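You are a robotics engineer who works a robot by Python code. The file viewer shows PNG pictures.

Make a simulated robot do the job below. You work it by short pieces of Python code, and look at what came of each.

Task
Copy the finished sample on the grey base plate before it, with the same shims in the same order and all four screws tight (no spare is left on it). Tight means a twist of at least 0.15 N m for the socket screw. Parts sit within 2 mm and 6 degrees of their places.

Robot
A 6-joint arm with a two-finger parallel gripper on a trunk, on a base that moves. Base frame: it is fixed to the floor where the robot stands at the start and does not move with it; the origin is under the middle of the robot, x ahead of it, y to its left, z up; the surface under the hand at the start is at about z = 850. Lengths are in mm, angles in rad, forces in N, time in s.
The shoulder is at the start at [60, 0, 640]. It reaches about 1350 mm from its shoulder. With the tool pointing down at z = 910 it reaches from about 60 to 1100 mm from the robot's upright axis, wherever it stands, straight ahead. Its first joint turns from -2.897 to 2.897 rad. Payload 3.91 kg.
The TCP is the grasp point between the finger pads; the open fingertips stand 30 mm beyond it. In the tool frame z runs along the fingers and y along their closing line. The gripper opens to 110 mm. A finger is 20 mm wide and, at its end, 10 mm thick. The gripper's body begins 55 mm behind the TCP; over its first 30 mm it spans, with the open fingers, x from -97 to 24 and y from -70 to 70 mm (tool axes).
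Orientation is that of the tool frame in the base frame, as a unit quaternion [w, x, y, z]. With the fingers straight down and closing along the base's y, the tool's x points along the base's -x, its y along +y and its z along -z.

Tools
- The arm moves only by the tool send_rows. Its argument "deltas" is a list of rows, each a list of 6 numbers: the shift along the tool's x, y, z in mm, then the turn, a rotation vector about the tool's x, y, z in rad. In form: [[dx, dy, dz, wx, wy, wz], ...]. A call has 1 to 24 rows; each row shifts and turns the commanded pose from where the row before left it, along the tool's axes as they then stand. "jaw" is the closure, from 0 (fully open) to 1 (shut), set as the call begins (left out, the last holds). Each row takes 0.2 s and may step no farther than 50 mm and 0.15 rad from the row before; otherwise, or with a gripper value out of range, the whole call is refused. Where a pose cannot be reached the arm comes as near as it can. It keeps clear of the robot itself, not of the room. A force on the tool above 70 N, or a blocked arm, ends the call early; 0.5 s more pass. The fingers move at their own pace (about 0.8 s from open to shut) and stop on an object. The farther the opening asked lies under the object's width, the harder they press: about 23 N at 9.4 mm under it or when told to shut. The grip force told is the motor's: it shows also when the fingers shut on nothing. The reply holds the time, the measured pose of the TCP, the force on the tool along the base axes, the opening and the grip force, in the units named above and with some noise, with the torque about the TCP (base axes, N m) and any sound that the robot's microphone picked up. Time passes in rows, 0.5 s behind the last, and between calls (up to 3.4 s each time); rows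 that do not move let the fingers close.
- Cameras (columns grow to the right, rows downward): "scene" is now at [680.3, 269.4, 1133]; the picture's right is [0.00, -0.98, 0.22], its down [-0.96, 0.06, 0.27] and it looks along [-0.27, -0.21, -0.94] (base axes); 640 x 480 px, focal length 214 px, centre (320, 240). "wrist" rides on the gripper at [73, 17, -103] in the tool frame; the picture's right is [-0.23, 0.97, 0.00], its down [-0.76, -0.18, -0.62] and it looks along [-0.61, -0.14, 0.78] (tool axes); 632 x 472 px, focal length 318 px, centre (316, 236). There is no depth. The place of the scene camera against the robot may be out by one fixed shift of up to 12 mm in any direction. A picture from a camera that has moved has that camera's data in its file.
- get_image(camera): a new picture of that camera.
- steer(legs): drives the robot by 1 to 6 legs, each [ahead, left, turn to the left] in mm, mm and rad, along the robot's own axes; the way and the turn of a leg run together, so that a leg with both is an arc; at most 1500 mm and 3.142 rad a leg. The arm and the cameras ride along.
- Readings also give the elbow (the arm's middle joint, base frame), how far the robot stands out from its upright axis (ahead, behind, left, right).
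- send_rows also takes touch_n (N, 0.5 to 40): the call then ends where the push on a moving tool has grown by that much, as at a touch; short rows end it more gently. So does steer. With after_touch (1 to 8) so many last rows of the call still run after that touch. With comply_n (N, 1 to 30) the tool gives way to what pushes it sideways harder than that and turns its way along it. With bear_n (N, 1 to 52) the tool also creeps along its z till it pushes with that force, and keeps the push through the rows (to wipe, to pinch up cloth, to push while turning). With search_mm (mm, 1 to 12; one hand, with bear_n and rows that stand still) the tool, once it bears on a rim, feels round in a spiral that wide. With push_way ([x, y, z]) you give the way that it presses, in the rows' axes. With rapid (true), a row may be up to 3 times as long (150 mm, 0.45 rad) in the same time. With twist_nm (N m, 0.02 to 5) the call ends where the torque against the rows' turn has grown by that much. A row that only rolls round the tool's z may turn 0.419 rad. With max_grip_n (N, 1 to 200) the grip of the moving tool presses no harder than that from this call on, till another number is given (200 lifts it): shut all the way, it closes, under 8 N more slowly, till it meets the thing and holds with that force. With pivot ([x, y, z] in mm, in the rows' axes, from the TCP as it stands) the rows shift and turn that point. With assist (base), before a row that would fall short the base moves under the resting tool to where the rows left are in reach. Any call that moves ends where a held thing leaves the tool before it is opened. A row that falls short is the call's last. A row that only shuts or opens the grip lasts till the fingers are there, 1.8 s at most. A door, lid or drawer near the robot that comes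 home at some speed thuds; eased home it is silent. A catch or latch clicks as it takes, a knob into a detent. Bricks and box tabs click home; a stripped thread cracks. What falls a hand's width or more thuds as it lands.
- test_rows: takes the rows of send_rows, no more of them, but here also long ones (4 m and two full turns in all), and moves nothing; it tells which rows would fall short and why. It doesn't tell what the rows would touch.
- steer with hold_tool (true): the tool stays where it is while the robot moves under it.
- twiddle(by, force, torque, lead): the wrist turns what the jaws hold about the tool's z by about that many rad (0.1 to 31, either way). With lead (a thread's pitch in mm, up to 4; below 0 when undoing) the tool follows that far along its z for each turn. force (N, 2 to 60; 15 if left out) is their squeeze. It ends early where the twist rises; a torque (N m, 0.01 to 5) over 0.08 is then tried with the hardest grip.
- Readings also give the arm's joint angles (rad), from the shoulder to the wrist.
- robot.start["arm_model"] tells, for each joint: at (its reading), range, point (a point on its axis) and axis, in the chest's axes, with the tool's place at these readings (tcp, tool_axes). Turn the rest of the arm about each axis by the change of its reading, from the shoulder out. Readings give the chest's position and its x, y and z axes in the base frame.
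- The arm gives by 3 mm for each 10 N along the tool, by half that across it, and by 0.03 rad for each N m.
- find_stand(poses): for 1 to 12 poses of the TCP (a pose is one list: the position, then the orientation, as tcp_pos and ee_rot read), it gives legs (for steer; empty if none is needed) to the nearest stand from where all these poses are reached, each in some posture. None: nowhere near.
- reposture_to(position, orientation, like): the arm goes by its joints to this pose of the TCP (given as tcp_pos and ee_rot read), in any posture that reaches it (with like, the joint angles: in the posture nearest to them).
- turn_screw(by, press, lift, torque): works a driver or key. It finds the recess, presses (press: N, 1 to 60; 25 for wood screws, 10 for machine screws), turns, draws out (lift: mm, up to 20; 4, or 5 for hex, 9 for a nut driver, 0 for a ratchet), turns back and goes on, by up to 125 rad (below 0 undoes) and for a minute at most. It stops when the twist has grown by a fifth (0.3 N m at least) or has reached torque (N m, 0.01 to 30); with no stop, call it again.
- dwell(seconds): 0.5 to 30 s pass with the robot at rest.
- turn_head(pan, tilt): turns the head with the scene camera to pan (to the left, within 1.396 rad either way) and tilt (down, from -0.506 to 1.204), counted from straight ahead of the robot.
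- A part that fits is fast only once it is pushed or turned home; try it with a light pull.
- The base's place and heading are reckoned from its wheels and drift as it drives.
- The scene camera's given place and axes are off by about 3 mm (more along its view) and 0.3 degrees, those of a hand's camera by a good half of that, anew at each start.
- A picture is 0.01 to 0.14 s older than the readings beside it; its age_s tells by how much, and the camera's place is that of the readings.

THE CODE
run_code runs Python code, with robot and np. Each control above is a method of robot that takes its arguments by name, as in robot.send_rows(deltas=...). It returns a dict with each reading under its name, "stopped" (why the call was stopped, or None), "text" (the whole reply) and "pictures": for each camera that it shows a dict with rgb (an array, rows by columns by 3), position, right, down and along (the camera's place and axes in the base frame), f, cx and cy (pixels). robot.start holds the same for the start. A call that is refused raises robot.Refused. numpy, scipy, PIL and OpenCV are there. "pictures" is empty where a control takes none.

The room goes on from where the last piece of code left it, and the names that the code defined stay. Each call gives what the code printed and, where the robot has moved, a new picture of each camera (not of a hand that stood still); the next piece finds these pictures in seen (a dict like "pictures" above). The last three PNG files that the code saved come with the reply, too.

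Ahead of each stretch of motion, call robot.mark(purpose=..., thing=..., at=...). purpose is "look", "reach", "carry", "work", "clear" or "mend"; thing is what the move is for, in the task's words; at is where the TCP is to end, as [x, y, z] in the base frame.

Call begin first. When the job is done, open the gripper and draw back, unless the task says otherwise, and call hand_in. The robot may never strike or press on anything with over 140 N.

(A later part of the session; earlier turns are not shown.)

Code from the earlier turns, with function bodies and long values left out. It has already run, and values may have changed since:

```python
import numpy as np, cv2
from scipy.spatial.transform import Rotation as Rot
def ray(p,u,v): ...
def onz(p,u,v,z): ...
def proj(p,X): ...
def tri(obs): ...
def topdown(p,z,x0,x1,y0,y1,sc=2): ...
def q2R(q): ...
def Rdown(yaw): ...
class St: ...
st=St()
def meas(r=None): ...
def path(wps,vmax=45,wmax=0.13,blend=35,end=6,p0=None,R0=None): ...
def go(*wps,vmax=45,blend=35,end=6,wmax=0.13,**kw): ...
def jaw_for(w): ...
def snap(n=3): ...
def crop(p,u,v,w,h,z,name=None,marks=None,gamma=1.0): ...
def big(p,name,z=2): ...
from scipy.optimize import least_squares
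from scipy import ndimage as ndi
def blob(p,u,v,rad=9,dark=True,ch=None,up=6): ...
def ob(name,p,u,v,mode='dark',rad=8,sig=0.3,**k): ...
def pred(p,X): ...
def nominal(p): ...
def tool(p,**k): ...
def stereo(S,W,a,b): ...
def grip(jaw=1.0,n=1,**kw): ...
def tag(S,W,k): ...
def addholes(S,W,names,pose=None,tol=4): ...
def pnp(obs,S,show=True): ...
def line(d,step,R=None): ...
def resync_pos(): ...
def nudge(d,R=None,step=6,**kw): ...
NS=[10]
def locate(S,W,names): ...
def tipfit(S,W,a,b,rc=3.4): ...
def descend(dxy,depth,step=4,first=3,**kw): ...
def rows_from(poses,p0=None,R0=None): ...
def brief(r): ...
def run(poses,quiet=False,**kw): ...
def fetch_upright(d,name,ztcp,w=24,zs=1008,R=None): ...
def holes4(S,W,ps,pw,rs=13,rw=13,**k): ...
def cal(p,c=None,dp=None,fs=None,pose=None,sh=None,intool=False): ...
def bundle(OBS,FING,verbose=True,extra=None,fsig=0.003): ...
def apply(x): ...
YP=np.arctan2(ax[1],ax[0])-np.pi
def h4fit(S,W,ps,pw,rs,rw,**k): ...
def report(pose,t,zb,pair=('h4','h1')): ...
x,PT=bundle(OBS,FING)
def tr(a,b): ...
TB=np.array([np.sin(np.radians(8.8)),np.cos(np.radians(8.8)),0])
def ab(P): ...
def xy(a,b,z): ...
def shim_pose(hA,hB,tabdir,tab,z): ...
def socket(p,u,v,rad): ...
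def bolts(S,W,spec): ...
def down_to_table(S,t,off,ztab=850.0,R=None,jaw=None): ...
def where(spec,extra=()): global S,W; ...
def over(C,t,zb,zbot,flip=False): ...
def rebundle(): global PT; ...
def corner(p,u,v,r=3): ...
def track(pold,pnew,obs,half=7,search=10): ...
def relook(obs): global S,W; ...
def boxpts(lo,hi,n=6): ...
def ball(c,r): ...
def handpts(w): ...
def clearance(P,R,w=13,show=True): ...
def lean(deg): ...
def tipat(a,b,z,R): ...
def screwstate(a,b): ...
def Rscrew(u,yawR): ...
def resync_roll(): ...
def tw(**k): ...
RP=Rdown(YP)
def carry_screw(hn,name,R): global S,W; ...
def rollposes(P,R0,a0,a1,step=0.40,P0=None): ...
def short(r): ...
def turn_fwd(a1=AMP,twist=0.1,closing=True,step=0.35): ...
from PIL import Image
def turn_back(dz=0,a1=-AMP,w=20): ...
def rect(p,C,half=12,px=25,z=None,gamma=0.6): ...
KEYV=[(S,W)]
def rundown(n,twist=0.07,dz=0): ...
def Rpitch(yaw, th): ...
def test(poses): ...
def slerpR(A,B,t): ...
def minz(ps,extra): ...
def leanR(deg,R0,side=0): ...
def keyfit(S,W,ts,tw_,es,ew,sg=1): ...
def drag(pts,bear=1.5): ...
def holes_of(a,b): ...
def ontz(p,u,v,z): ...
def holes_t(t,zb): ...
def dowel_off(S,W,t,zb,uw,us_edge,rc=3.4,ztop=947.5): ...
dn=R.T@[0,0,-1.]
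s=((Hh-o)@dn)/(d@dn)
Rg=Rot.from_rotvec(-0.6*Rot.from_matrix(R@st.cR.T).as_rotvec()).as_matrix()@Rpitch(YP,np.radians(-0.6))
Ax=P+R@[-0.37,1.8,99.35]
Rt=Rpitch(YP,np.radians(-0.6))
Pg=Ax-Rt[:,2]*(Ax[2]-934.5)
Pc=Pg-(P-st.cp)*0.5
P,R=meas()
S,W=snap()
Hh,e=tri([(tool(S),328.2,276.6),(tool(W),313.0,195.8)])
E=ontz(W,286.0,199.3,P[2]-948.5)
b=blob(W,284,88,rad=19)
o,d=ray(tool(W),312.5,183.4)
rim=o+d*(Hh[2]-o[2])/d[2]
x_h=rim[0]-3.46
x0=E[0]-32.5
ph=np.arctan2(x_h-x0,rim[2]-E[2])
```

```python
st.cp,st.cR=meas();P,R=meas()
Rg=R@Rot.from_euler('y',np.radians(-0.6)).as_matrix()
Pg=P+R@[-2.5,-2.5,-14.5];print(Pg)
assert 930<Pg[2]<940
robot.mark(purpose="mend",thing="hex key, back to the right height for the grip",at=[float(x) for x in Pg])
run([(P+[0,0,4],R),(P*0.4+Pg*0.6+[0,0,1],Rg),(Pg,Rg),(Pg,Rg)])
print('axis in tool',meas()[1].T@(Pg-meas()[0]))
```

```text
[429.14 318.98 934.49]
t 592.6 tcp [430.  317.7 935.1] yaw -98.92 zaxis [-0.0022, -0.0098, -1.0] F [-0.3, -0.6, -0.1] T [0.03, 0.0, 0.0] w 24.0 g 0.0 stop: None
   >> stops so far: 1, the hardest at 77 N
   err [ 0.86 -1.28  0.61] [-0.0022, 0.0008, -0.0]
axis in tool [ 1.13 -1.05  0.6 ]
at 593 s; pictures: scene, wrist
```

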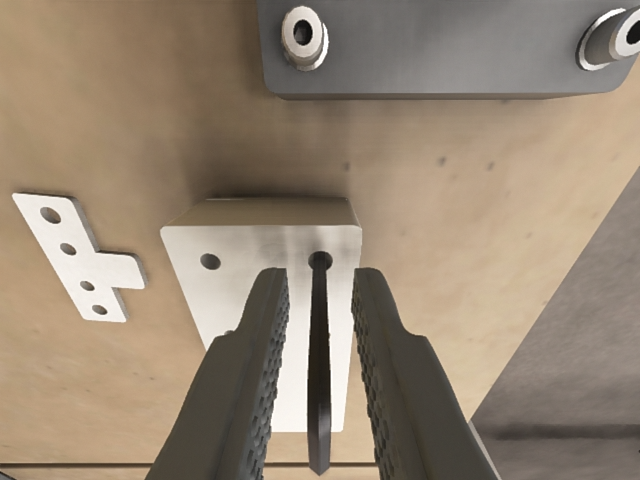

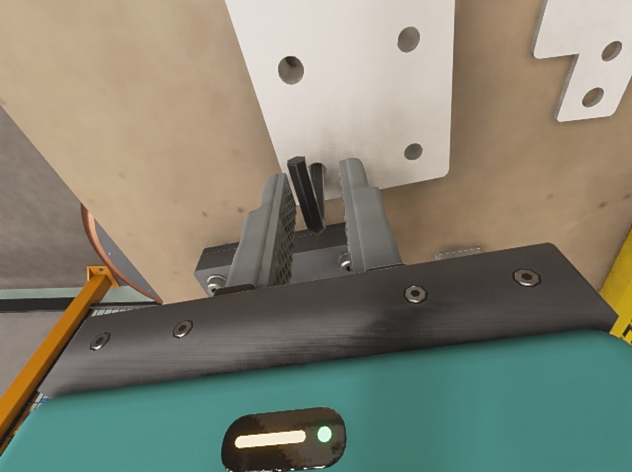

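```python
S,W=snap();NS[0]+=1;tag(S,W,NS[0])
A=crop(S,320,262,50,50,10,gamma=0.8);B=crop(S,320,455,50,50,10,gamma=0.8);Image.fromarray(np.hstack([A,B])).save('a.png')
crop(W,310,195,90,90,10,'b.png',gamma=0.8);
```

```text
crop None u0 295 v0 237 z 10
crop None u0 295 v0 430 z 10
crop b.png u0 265 v0 150 z 10
at 593 s; pictures: a.png, b.png
```

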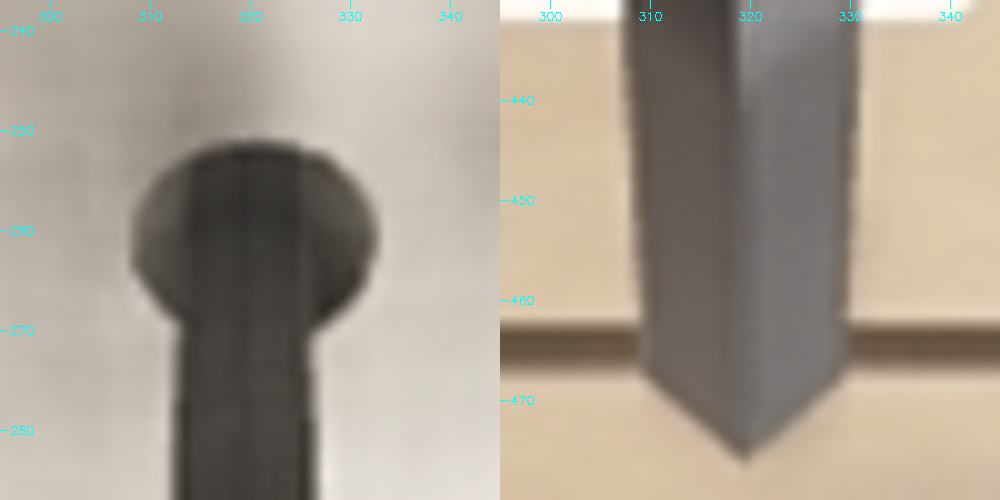

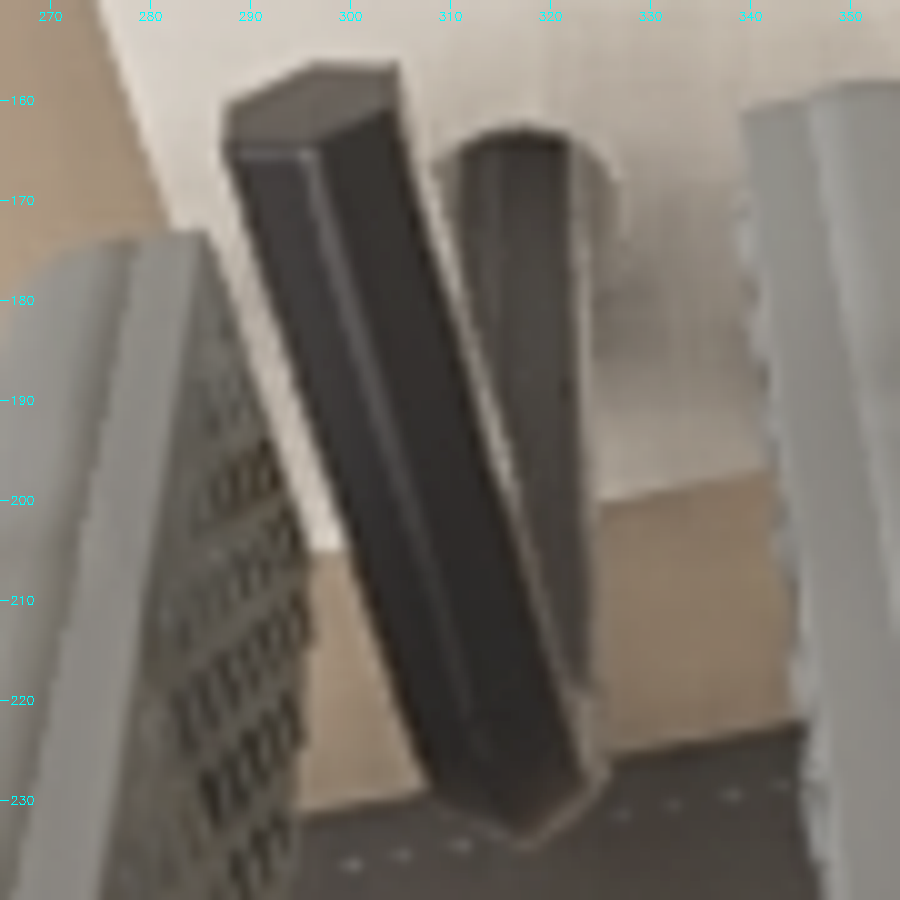

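```python
E,e=tri([(tool(S),319.4,476.3),(tool(W),296.2,165.3)]);print('end',E,e)
def f(x):
    return np.r_[proj(tool(S),x[:3]+[-x[3],0,0])[1]-251.0,proj(tool(W),x[:3]+x[3]*np.array([.97,.23,0]))-[315.8,162.8],proj(tool(S),x[:3])[0]-320.4,proj(tool(S),x[:3]+[0,-x[3],0])[0]-332.8,proj(tool(S),x[:3]+[0,x[3],0])[0]-308.0]
so=least_squares(f,[0,0,45,5.3]);print(so.x,so.fun)
x_h=so.x[0]+so.x[3]-3.46;x0=E[0]-32.5;print('x0',x0,'xh',x_h,np.degrees(np.arctan2(x_h-x0,so.x[2]-E[2])))
```

```text
end [ 32.07   0.57 -13.12] [[-0.4, -0.1], [-0.3, 0.1]]
[-1.57 -0.06 45.87  5.6 ] [ 0.11  1.15 -0.16  0.34  0.32  0.36]
x0 -0.4318079348817605 xh 0.568403369652799 0.9714146303882828
at 593 s; pictures: none, as the robot has not moved
```

```python
robot.mark(purpose="carry",thing="hex key, to the screws of the orange stack",at=[330.2,38.1,1036])
grip(1.0)
p0=st.cp.copy()
run([(p0-TB*min(1.5,0.3*k)+[0,0,5.5*k],st.cR.copy()) for k in range(1,10)],touch_n=6)
S,W=snap();NS[0]+=1;tag(S,W,NS[0])
A=crop(S,320,232,50,50,10,gamma=0.8);B=crop(S,320,455,50,50,10,gamma=0.8);Image.fromarray(np.hstack([A,B])).save('a.png')
crop(W,310,160,90,90,10,'b.png',gamma=0.8);
```

```text
t 593.5 tcp [428.5 319.1 935.3] yaw -98.92 zaxis [-0.005, -0.0095, -0.9999] F [-0.1, 0.2, 0.2] T [-0.03, 0.02, -0.01] w 5.7 g 23.1 stop: None
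   >> mean force: [-0.31, -0.38, 0.13]
   >> stops so far: 1, the hardest at 77 N
   err [-0.64  0.12  0.81] [-0.002, 0.0036, -0.0]
t 595.9 tcp [427.9 318.7 983.6] yaw -98.92 zaxis [-0.005, -0.0095, -0.9999] F [0.1, 0.4, -0.2] T [0.02, -0.01, 0.02] w 5.7 g 22.4 stop: None
   >> stops so far: 1, the hardest at 77 N
   err [-1.01  1.21 -0.39] [-0.002, 0.0036, -0.0]
crop None u0 295 v0 207 z 10
crop None u0 295 v0 430 z 10
crop b.png u0 265 v0 115 z 10
at 596 s; pictures: scene, wrist, a.png, b.png
```

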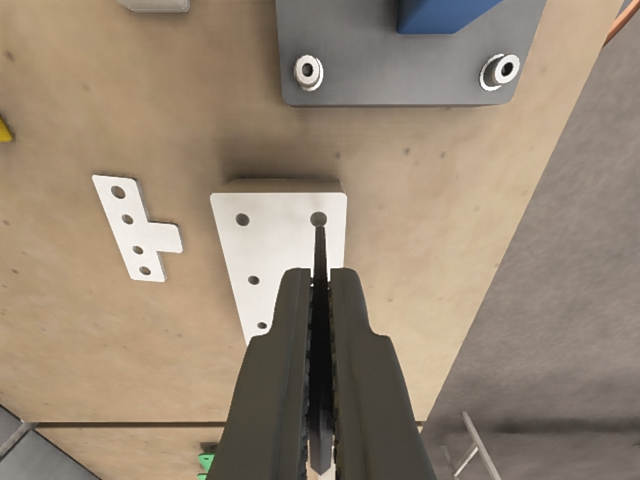

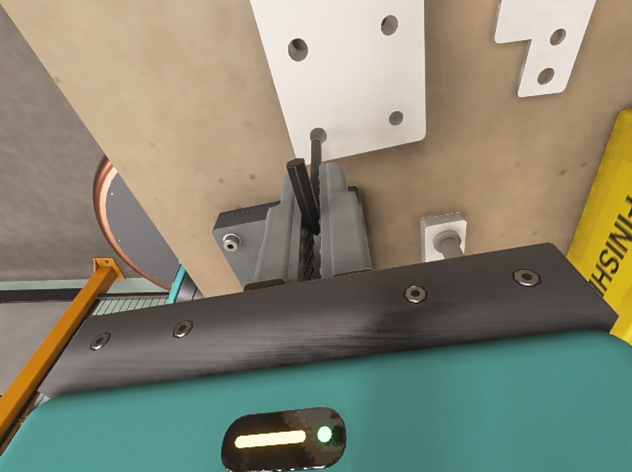

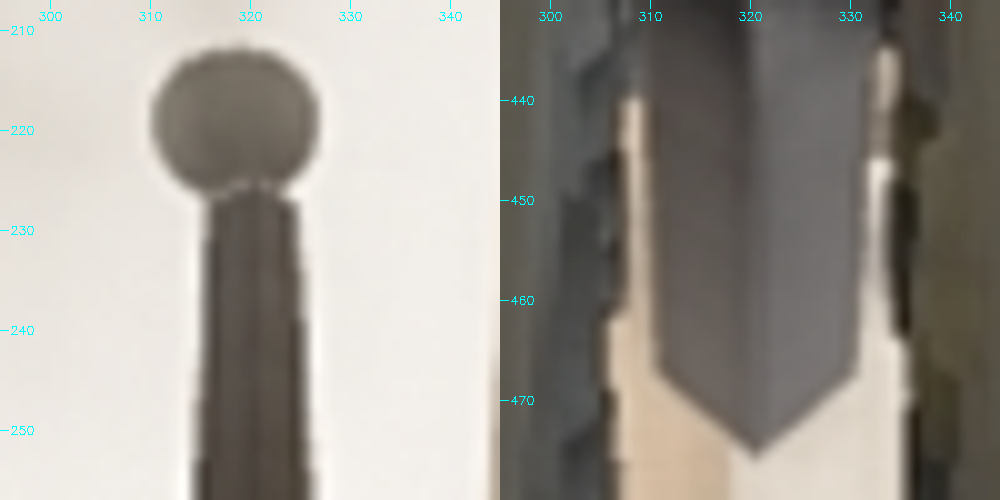

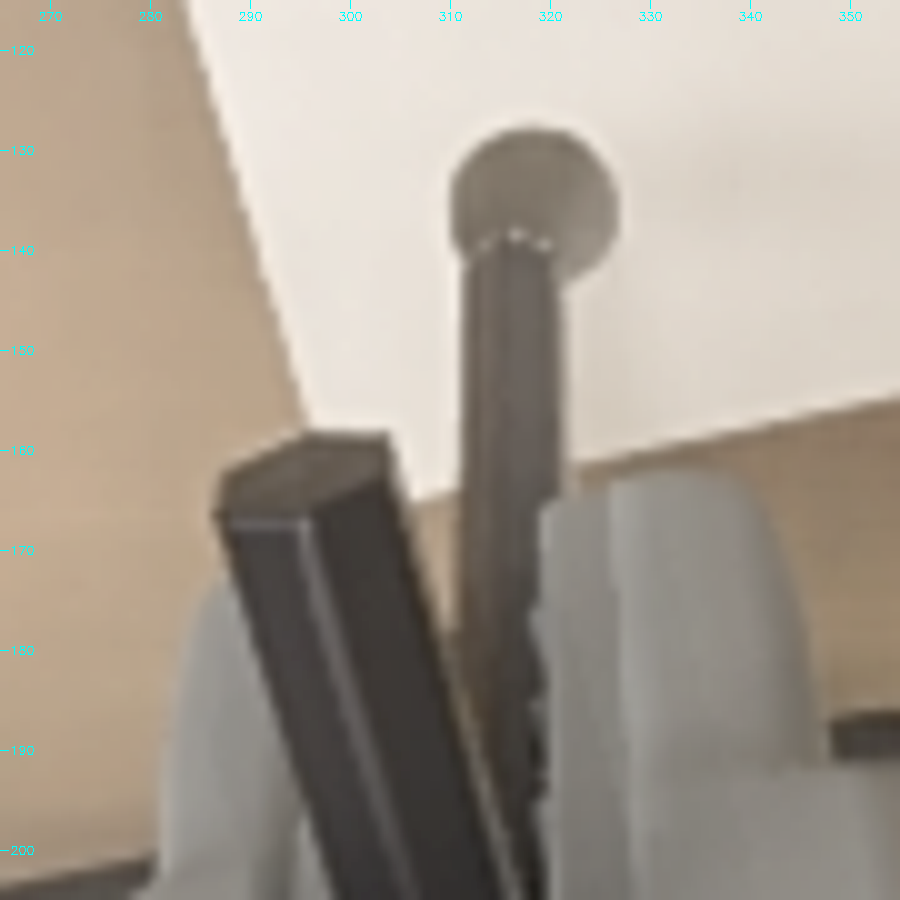

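```python
kx=keyfit(S,W,(320.2,225.3),(315.0,138.5),(320.5,475.7),(295.5,167.2));tip=kx[:3].copy()
SC={'h6':np.array([330.2,38.1,949.0]),'h7':np.array([325.9,8.6,949.0]),'h3':np.array([350.4,165.8,953.7]),'h2':np.array([355.0,195.3,953.6])}
Pt=SC['h6']+[0,0,9]-RP@tip;print(Pt);assert 1030<Pt[2]<1045
robot.mark(purpose="carry",thing="hex key, to the screws of the orange stack",at=[float(x) for x in Pt])
ps=path([([st.cp[0],st.cp[1],1058],RP),([Pt[0],Pt[1],1058],RP),(Pt,RP)],vmax=45,blend=20)
print([np.round(ab(P+R@tip)).astype(int).tolist() for P,R in ps])
```

```text
tip [-0.23  0.12 80.43] tilt deg [0.05 0.47] L 93.30808862134899 res [ 0.07  0.1   0.09  0.06 -0.24 -0.05 -0.26  0.07  0.11]
[ 330.12   38.35 1038.43]
[[375, 379, 915], [375, 379, 941], [374, 369, 976], [365, 326, 978], [357, 283, 978], [349, 240, 978], [341, 196, 978], [333, 153, 978], [326, 118, 978], [321, 93, 977], [320, 88, 964], [320, 88, 958]]
at 596 s; pictures: none, as the robot has not moved
```

```python
run(ps)
def lookhead(name):
    global S,W
    S,W=snap();NS[0]+=1;tag(S,W,NS[0]);P,R=meas()
    mS=proj(cal(S),[SC[name],P+R@tip]);mW=proj(cal(W),[SC[name],P+R@tip]);print(mS,mW,'tip',P+R@tip)
    A=crop(S,320,224,50,50,14,marks=mS,gamma=0.8);B=crop(W,316,136,50,50,14,marks=mW,gamma=0.8);Image.fromarray(np.hstack([A,B])).save('a.png')
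lookhead('h6')
```

```text
t 599.5 tcp [ 329.3   38.6 1040.9] yaw -98.76 zaxis [-0.0015, -0.0013, -1.0] F [-0.3, 0.3, -0.4] T [-0.02, 0.0, 0.01] w 5.7 g 23.7 stop: None
   >> stops so far: 1, the hardest at 77 N
   err [-0.82  0.25  2.47] [-0.0013, 0.0015, 0.0005]
[[318.8  222.81]
 [320.31 230.62]] [[317.79 136.41]
 [316.39 143.92]] tip [329.26  38.25 960.47]
crop None u0 295 v0 199 z 14
crop None u0 291 v0 111 z 14
at 600 s; pictures: scene, wrist, a.png
```

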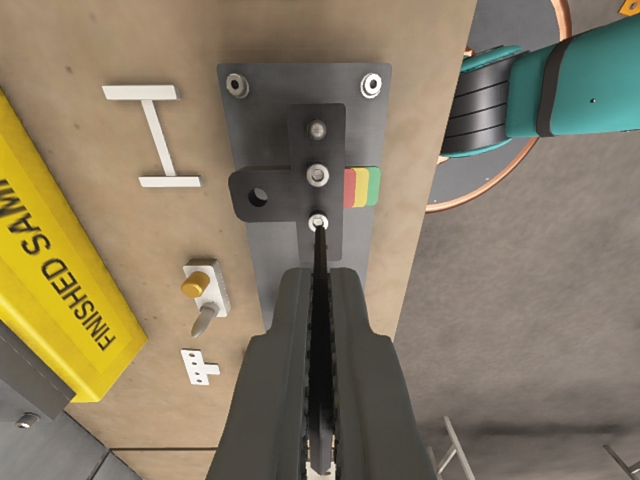

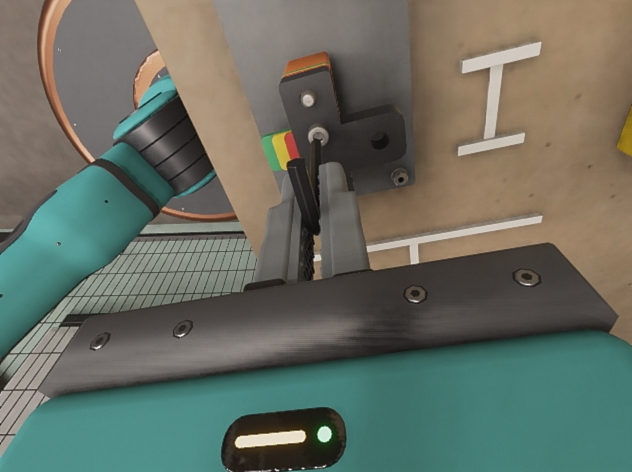

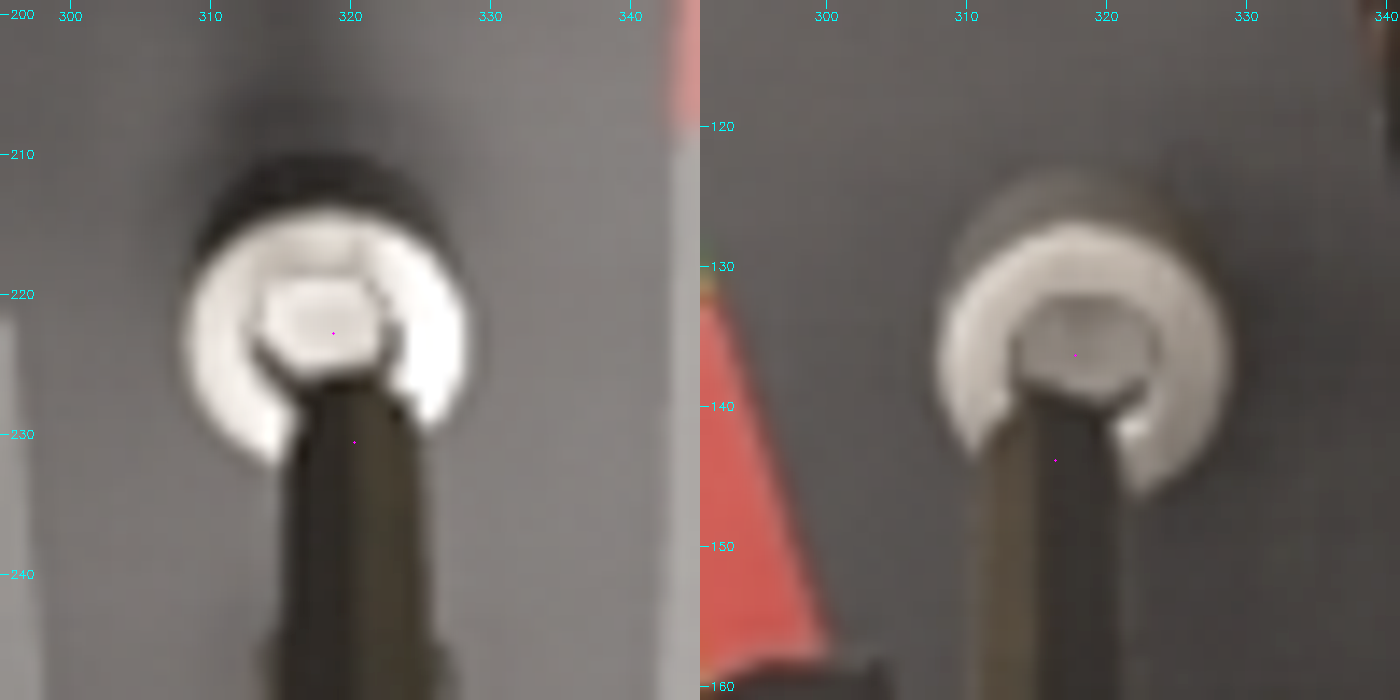

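```python
def aim(name,us,uw,h=6):
    Ht,e=tri([(tool(S),*us),(tool(W),*uw)]);P,R=meas();SC[name]=P+R@Ht;print('head',SC[name],e)
    d=SC[name]+[0,0,h]-(P+R@tip);print('move',d);assert np.linalg.norm(d)<12
    nudge(d*[0.85,0.85,1],step=3)
    P,R=meas();d=SC[name]-(P+R@tip);print('left',d);return d
d=aim('h6',(318.2,223.4),(318.4,137.0))
def screw(name,thing,**k):
    robot.mark(purpose="work",thing=thing,at=[float(x) for x in SC[name]-RP@tip])
    r=robot.turn_screw(**k);st.last=r;print(r['text']);st.cp,st.cR=meas();return r
if np.linalg.norm(d[:2])<1.8 and -10<d[2]<-3:
    r=screw('h6',"socket screw in the orange stack, tightened with the hex key",by=4,press=10,lift=5,torque=0.25)
```

```text
head [330.56  37.99 950.05] [[0.0, 0.0], [0.0, -0.0]]
move [ 1.31 -0.26 -4.41]
t 600.3 tcp [ 329.4   37.7 1035.2] yaw -98.76 zaxis [-0.0015, -0.0013, -1.0] F [-0.4, 0.1, -0.7] T [0.03, -0.02, 0.0] w 5.7 g 22.9 stop: None
   >> stops so far: 1, the hardest at 77 N
   err [-1.83 -0.43  1.18] [-0.0013, 0.0015, 0.0005]
left [ 1.21  0.64 -4.71]
time_s: 663.1
tcp_pos: [330.6, 40.8, 1031.3]
ee_rot: [0.014, -0.194, 0.981, -0.009]
ft_force: [-0.2, 0.1, -0.8]
mean force: [-0.16, -0.02, 3.5]
wrist_torque: [-0.03, 0.01, 0.03]
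width: 5.7
grasp_force: 23.1
joint angles: [-0.159, -0.564, 0.0, 2.089, -0.016, 1.587, -0.232]
elbow: [-215.7, -43.3, 1167.0]
robot x, y, heading: [-0.8, -0.3, -0.005]
stands out: [443.0, 305.0, 305.0, 305.0]
chest position: [60.0, 0.1, 641.0]
chest axes: [[1.0, 0.0, -0.0004], [0.0, 1.0, 0.0001], [0.0004, -0.0001, 1.0]]
head pan, tilt: [0.0, 0.499]
stops so far: 1, the hardest at 77 N
turned: 0.0
stopped: the bit has found no recess
at 663 s; pictures: scene, wrist
```

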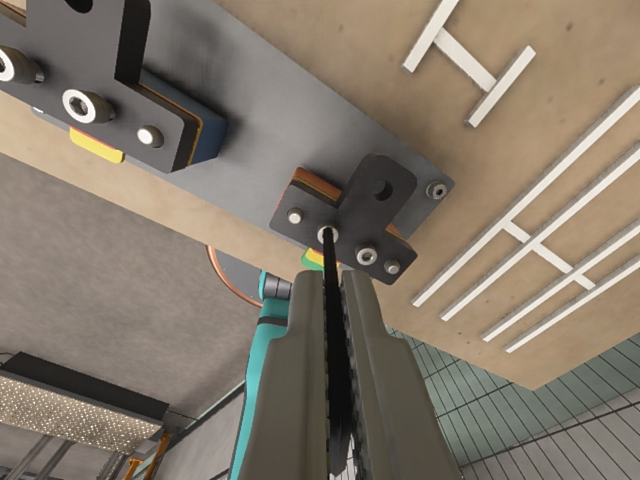

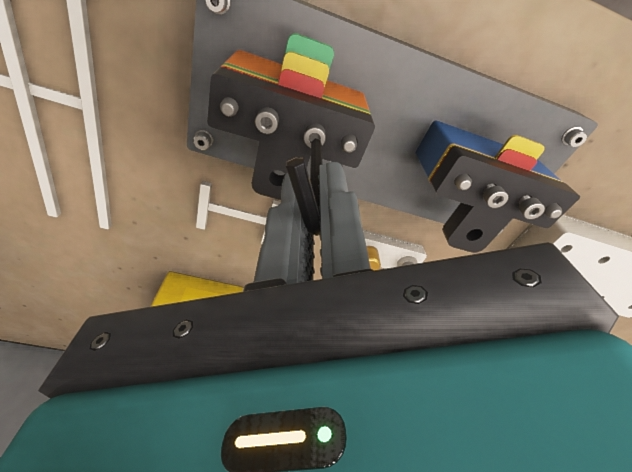

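```python
S,W=snap(6);NS[0]+=1;tag(S,W,NS[0]);P,R=meas();print(R[:,2],P+R@tip)
mS=proj(cal(S),[SC['h6'],P+R@tip]);mW=proj(cal(W),[SC['h6'],P+R@tip])
A=crop(S,328,236,50,50,14,marks=mS,gamma=0.7);B=crop(W,316,142,50,50,14,marks=mW,gamma=0.7);Image.fromarray(np.hstack([A,B])).save('a.png')
crop(W,310,160,90,90,10,'b.png',gamma=0.7)
ims=[rect(cal(W),SC[k],9,30) for k in('h6','h7')]+[rect(cal(S),SC[k],9,30) for k in('h6','h7')]
Image.fromarray(np.vstack([np.hstack(ims[:2]),np.hstack(ims[2:])])).save('c.png')
```

```text
[ 0.03 -0.01 -1.  ] [333.26  40.01 950.91]
crop None u0 303 v0 211 z 14
crop None u0 291 v0 117 z 14
crop b.png u0 265 v0 115 z 10
at 663 s; pictures: a.png, b.png, c.png
```

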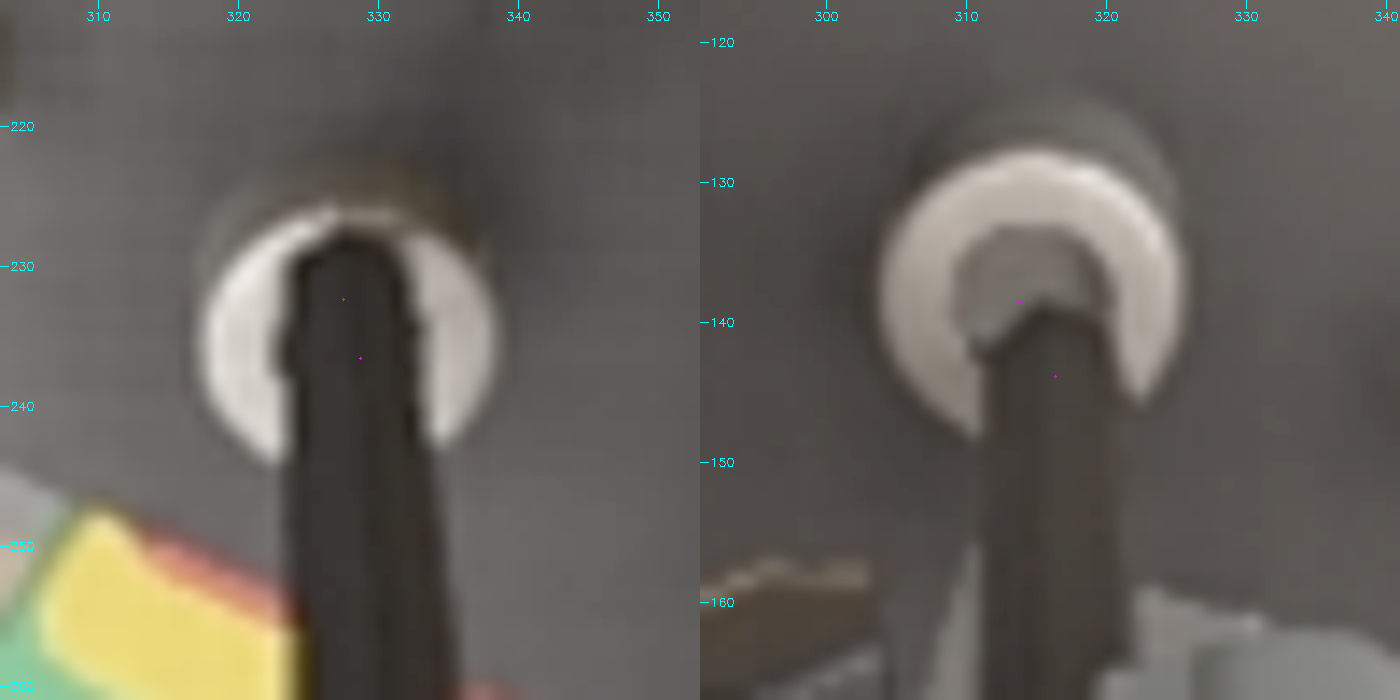

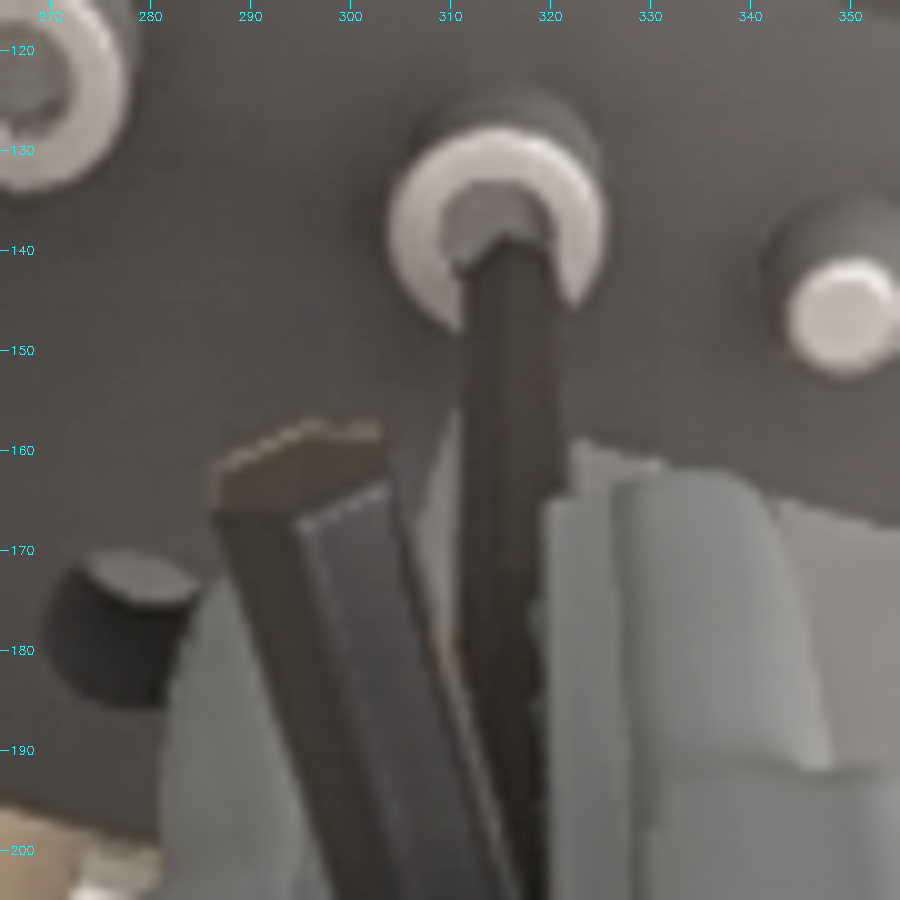

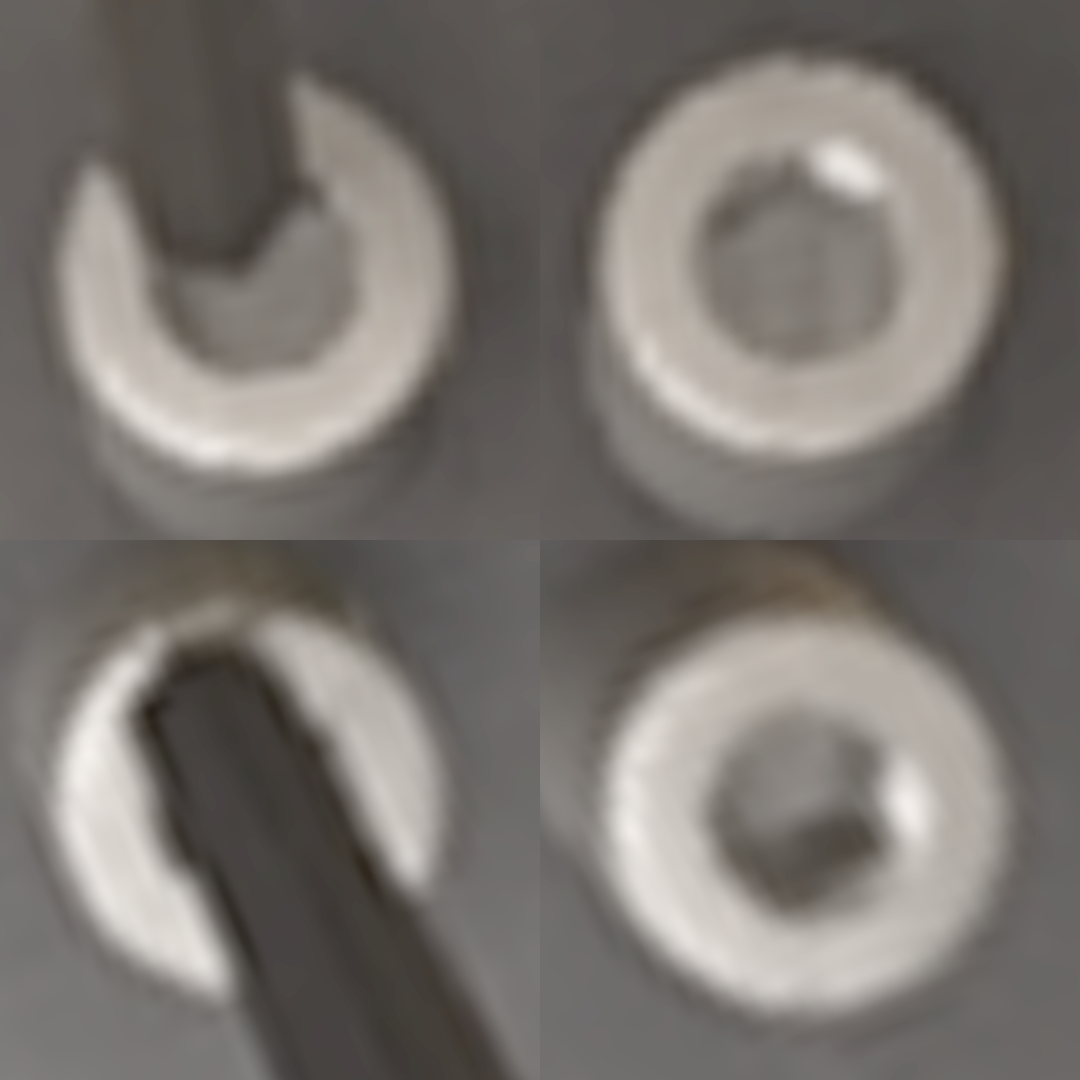

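```python
def rectc(p,C,half=5.5,px=45,gamma=0.8):
    q=cal(p);a=rect(q,C,half,px,gamma=1.0).astype(float);g=a.mean(2)
    lo,hi=np.percentile(g,1),np.percentile(g,99);a=np.clip((a-lo)/(hi-lo),0,1)**gamma*255
    return a.astype(np.uint8)
lg=[l for l in st.log if abs(l['scene']['tcp'][2]-1040.9)<0.2][-1]
ims=[rectc(KEYV[0][1],SC['h6']),rectc(KEYV[1][1],SC['h6']),rectc(lg['scene'],SC['h6']),rectc(lg['wrist'],SC['h6'])]
ims2=[rectc(KEYV[1][0],[*SC['h7'][:2],949.5]),rectc(KEYV[1][1],[*SC['h7'][:2],949.5]),rectc(lg['scene'],[*SC['h7'][:2],950]),rectc(W,[*SC['h7'][:2],950])]
Image.fromarray(np.vstack([np.hstack(ims[:2]),np.hstack(ims[2:])])).save('a.png')
Image.fromarray(np.vstack([np.hstack(ims2[:2]),np.hstack(ims2[2:])])).save('b.png')
```

```text
at 663 s; pictures: a.png, b.png
```

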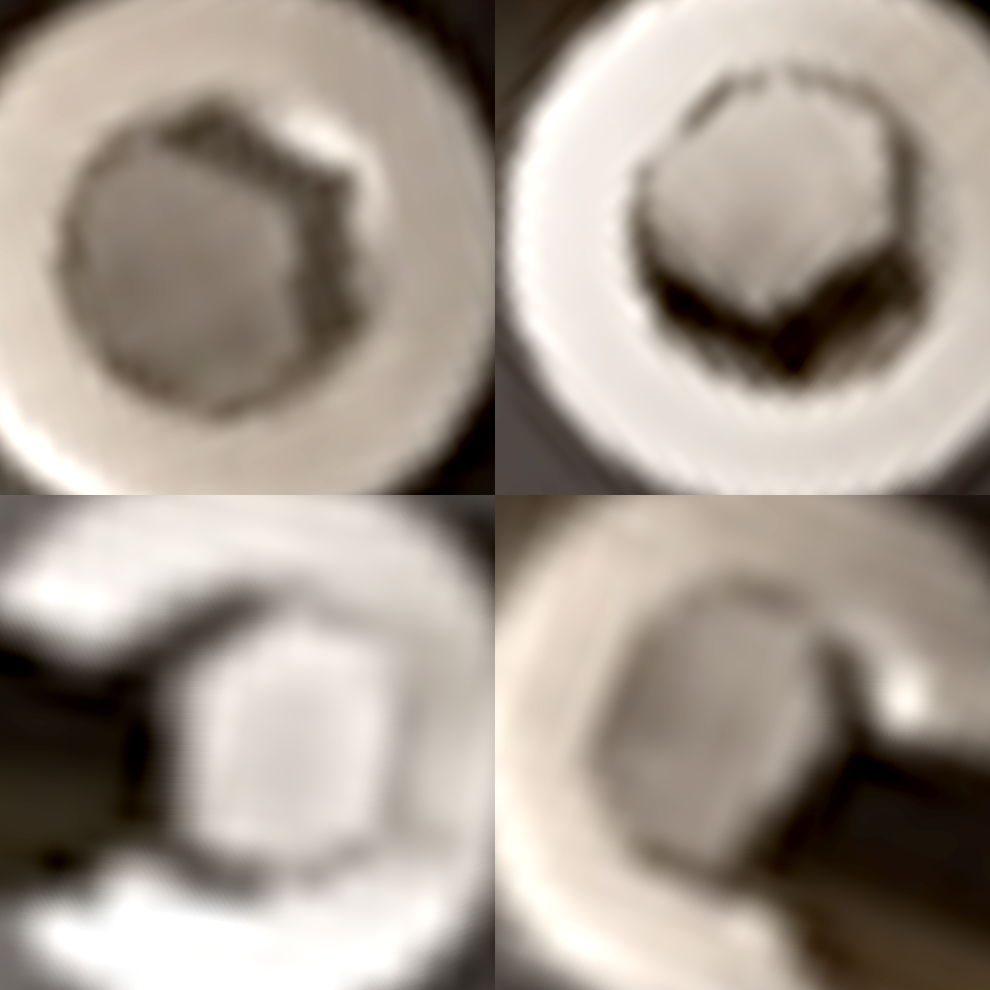

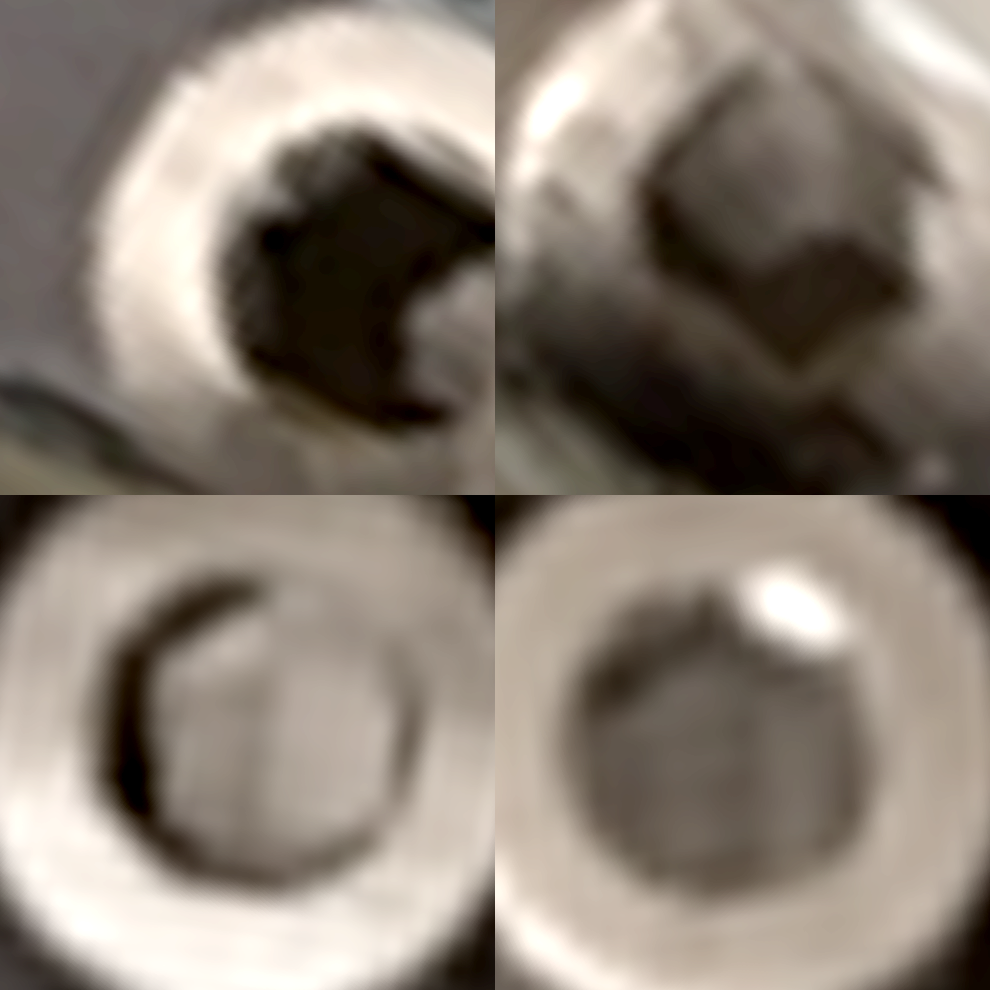

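```python
st.cp,st.cR=meas()
Ri=Rpitch(0.0,np.radians(2.3))
H=np.array([330.6,38.4,950.0])
Pt=H+Rdown(0)@[1.2,0,-3.5]-Ri@tip;print(Pt,st.cp)
robot.mark(purpose="mend",thing="hex key, set into the socket by sight",at=[float(x) for x in Pt-[0,0,7]])
run([(st.cp+[0,0,3],st.cR.copy())]+path([(Pt,Ri)],p0=st.cp+[0,0,3],wmax=0.12))
def look2(name):
    global S,W
    S,W=snap(4);NS[0]+=1;tag(S,W,NS[0]);P,R=meas()
    mS=proj(cal(S),[SC[name],P+R@(tip+[-3.46,0,0])]);mW=proj(cal(W),[SC[name],P+R@(tip+[3.46,0,0])]);print(mS,mW,'tip',P+R@tip)
    A=crop(S,*mS[1]+[0,3],44,44,16,marks=mS,gamma=0.8);B=crop(W,316,140,44,44,16,marks=mW,gamma=0.8);Image.fromarray(np.hstack([A,B])).save('a.png')
look2('h6')
```

```text
[ 332.4    38.28 1033.88] [ 330.6   40.8 1031.3]
t 665.1 tcp [ 331.6   36.8 1033.5] yaw 0.00 zaxis [-0.038, -0.002, -0.9993] F [-0.4, 0.1, -0.6] T [-0.03, -0.01, 0.01] w 5.7 g 23.2 stop: None
   >> stops so far: 1, the hardest at 77 N
   err [-0.8  -1.48 -0.38] [-0.002, -0.0021, 0.0]
[[324.86 225.59]
 [327.08 225.31]] [[319.   144.44]
 [315.09 138.54]] tip [328.78  36.76 953.11]
crop None u0 305 v0 206 z 16
crop None u0 294 v0 118 z 16
at 665 s; pictures: scene, wrist, a.png
```

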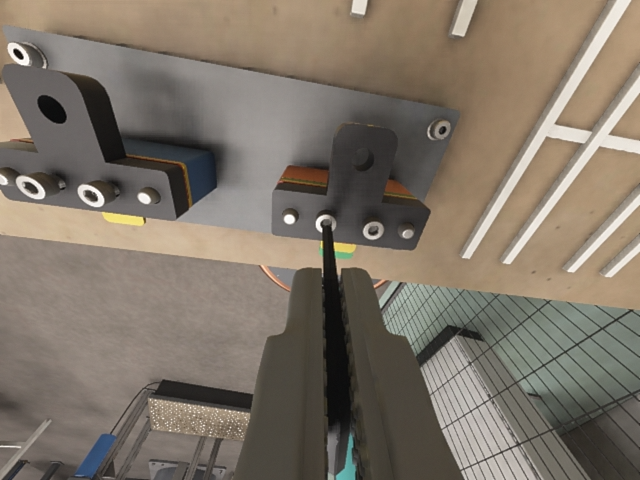

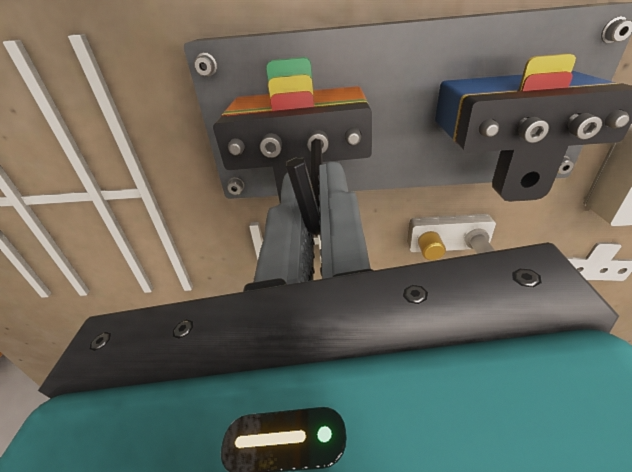

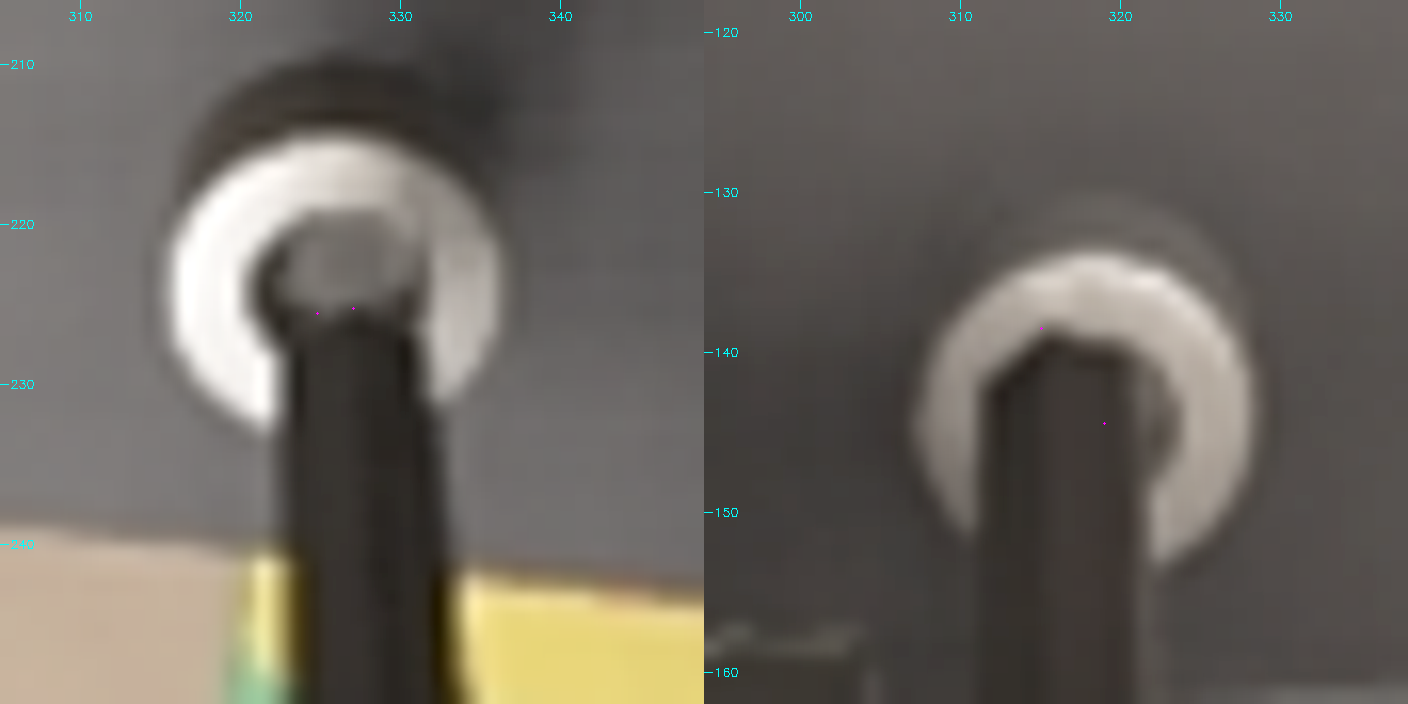

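```python
def ringfit(S,W,X0,show=True,excl=50):
    """centre of the head's top ring in the tool frame, from its outer edge in both pictures"""
    R=S['R'];ex=R.T@[1.,0,0];ey=R.T@[0,1.,0];X=np.array(X0,float)
    for it in range(4):
        obs=[]
        for p in(S,W):
            q=tool(p);g=cv2.GaussianBlur(p['rgb'].astype(np.float32).mean(2),(0,0),0.5)
            c=proj(q,X);kd=proj(q,tip-[0,0,25])-proj(q,tip);kd/=np.linalg.norm(kd)
            rs=np.arange(4.6,8.4,0.05) if it<2 else np.arange(5.4,7.6,0.05)
            for a in np.radians(np.arange(0,360,10)):
                u=np.cos(a)*ex+np.sin(a)*ey;uv=proj(q,X+rs[:,None]*u)
                m=uv[len(rs)//2]-proj(q,tip);al=m@kd;pe=abs(m[0]*kd[1]-m[1]*kd[0])
                if al>-7 and pe<8: continue
                v=ndi.map_coordinates(g,[uv[:,1]-.5,uv[:,0]-.5],order=3);dv=-np.gradient(v);k=dv.argmax()
                if 0<k<len(rs)-1 and dv[k]>0.4: obs.append((q,uv[k]))
        def f(x):
            out=[]
            for q,uv in obs:
                o,d=ray(q,*uv);n=np.cross(ex,ey);s=((x[:3]-o)@n)/(d@n);out.append(np.linalg.norm(o+d*s-x[:3])-x[3])
            return out
        so=least_squares(f,np.r_[X,6.4],loss='soft_l1',f_scale=0.1);X=so.x[:3]
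    if show: print('ring',so.x,'n',len(obs),'rms %.2f'%np.std(so.fun))
    return X
def headoff(name,pic=True):
    global S,W
    S,W=snap(3);NS[0]+=1;tag(S,W,NS[0]);P,R=meas()
    X=ringfit(S,W,R.T@(SC[name]-P));SC[name]=P+R@X;d=R@(X-tip);print('head',SC[name],'head - tip',d)
    if pic:
        ang=np.radians(np.arange(0,360,15));C=X+6.4*(np.outer(np.cos(ang),R.T@[1.,0,0])+np.outer(np.sin(ang),R.T@[0,1.,0]))
        mS=proj(tool(S),np.vstack([C,tip+[-3.46,0,0]]));mW=proj(tool(W),np.vstack([C,tip+[3.46,0,0]]))
        A=crop(S,*mS[-1]+[0,3],44,44,16,marks=mS,gamma=0.8);B=crop(W,316,140,44,44,16,marks=mW,gamma=0.8);Image.fromarray(np.hstack([A,B])).save('a.png')
    return d
print(tri([(tool(S),326.0,224.2),(tool(W),317.8,143.9)]))
d=headoff('h6')
```

```text
(array([-2.3 ,  0.59, 85.08]), [[0.1, 0.0], [0.0, -0.0]])
ring [-2.38  0.68 84.72  6.34] n 49 rms 0.09
head [330.76  37.31 948.74] head - tip [ 1.99  0.56 -4.37]
crop None u0 305 v0 206 z 16
crop None u0 294 v0 118 z 16
at 665 s; pictures: a.png
```

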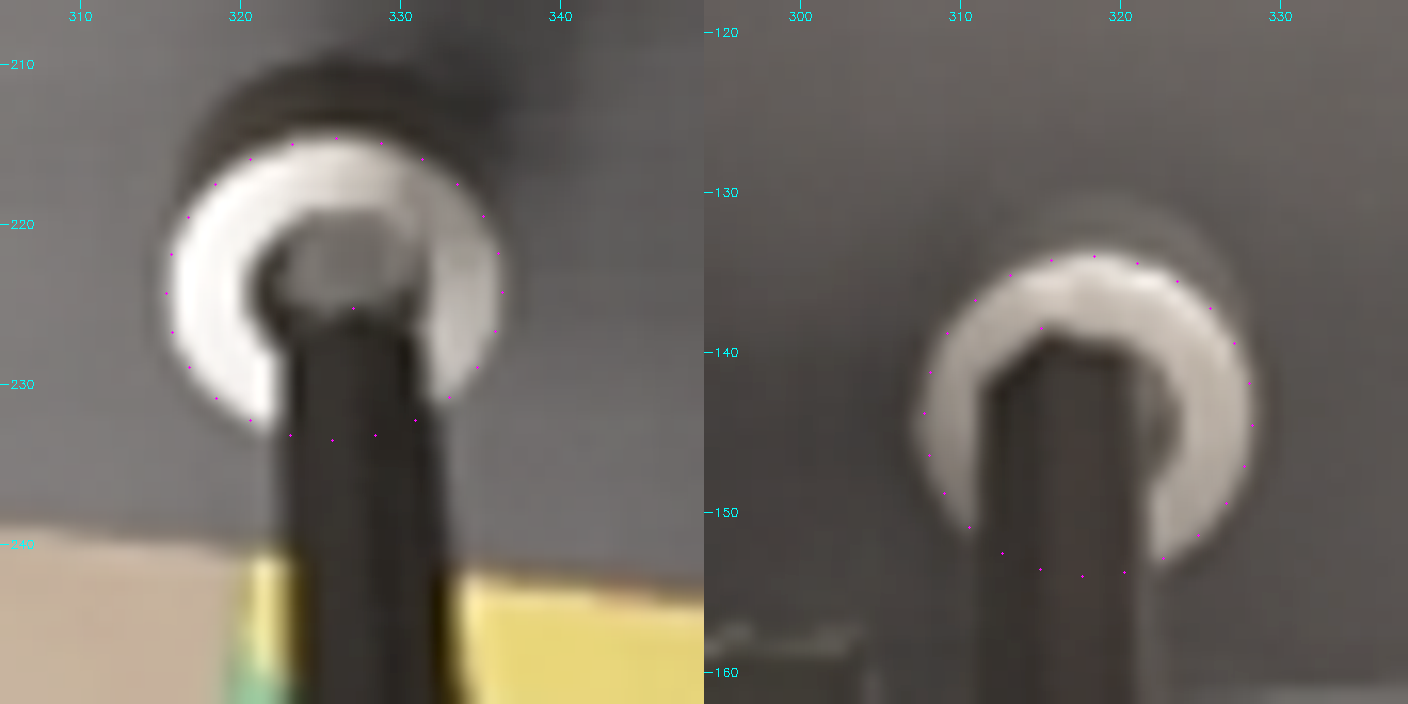

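```python
descend([0.8,0.55],9,step=1,first=1.5,touch_n=3)
d=headoff('h6')
```

```text
t 666.7 tcp [ 332.9   36.1 1031.1] yaw 0.00 zaxis [-0.038, -0.002, -0.9993] F [0.5, 0.3, -0.7] T [-0.05, -0.01, -0.01] w 5.7 g 22.8 stop: stopped in row 6: the force on the tool changed by as much as was asked; the commanded pose now lies on the row's line, as far along as the tool got
   >> stops so far: 1, the hardest at 77 N
   err [0. 0. 0.] [-0.002, -0.0021, 0.0]
ring [-0.86 -0.11 81.75  6.37] n 52 rms 0.08
head [330.65  35.83 949.38] head - tip [ 0.57 -0.22 -1.34]
crop None u0 305 v0 206 z 16
crop None u0 294 v0 118 z 16
at 667 s; pictures: scene, wrist, a.png
```

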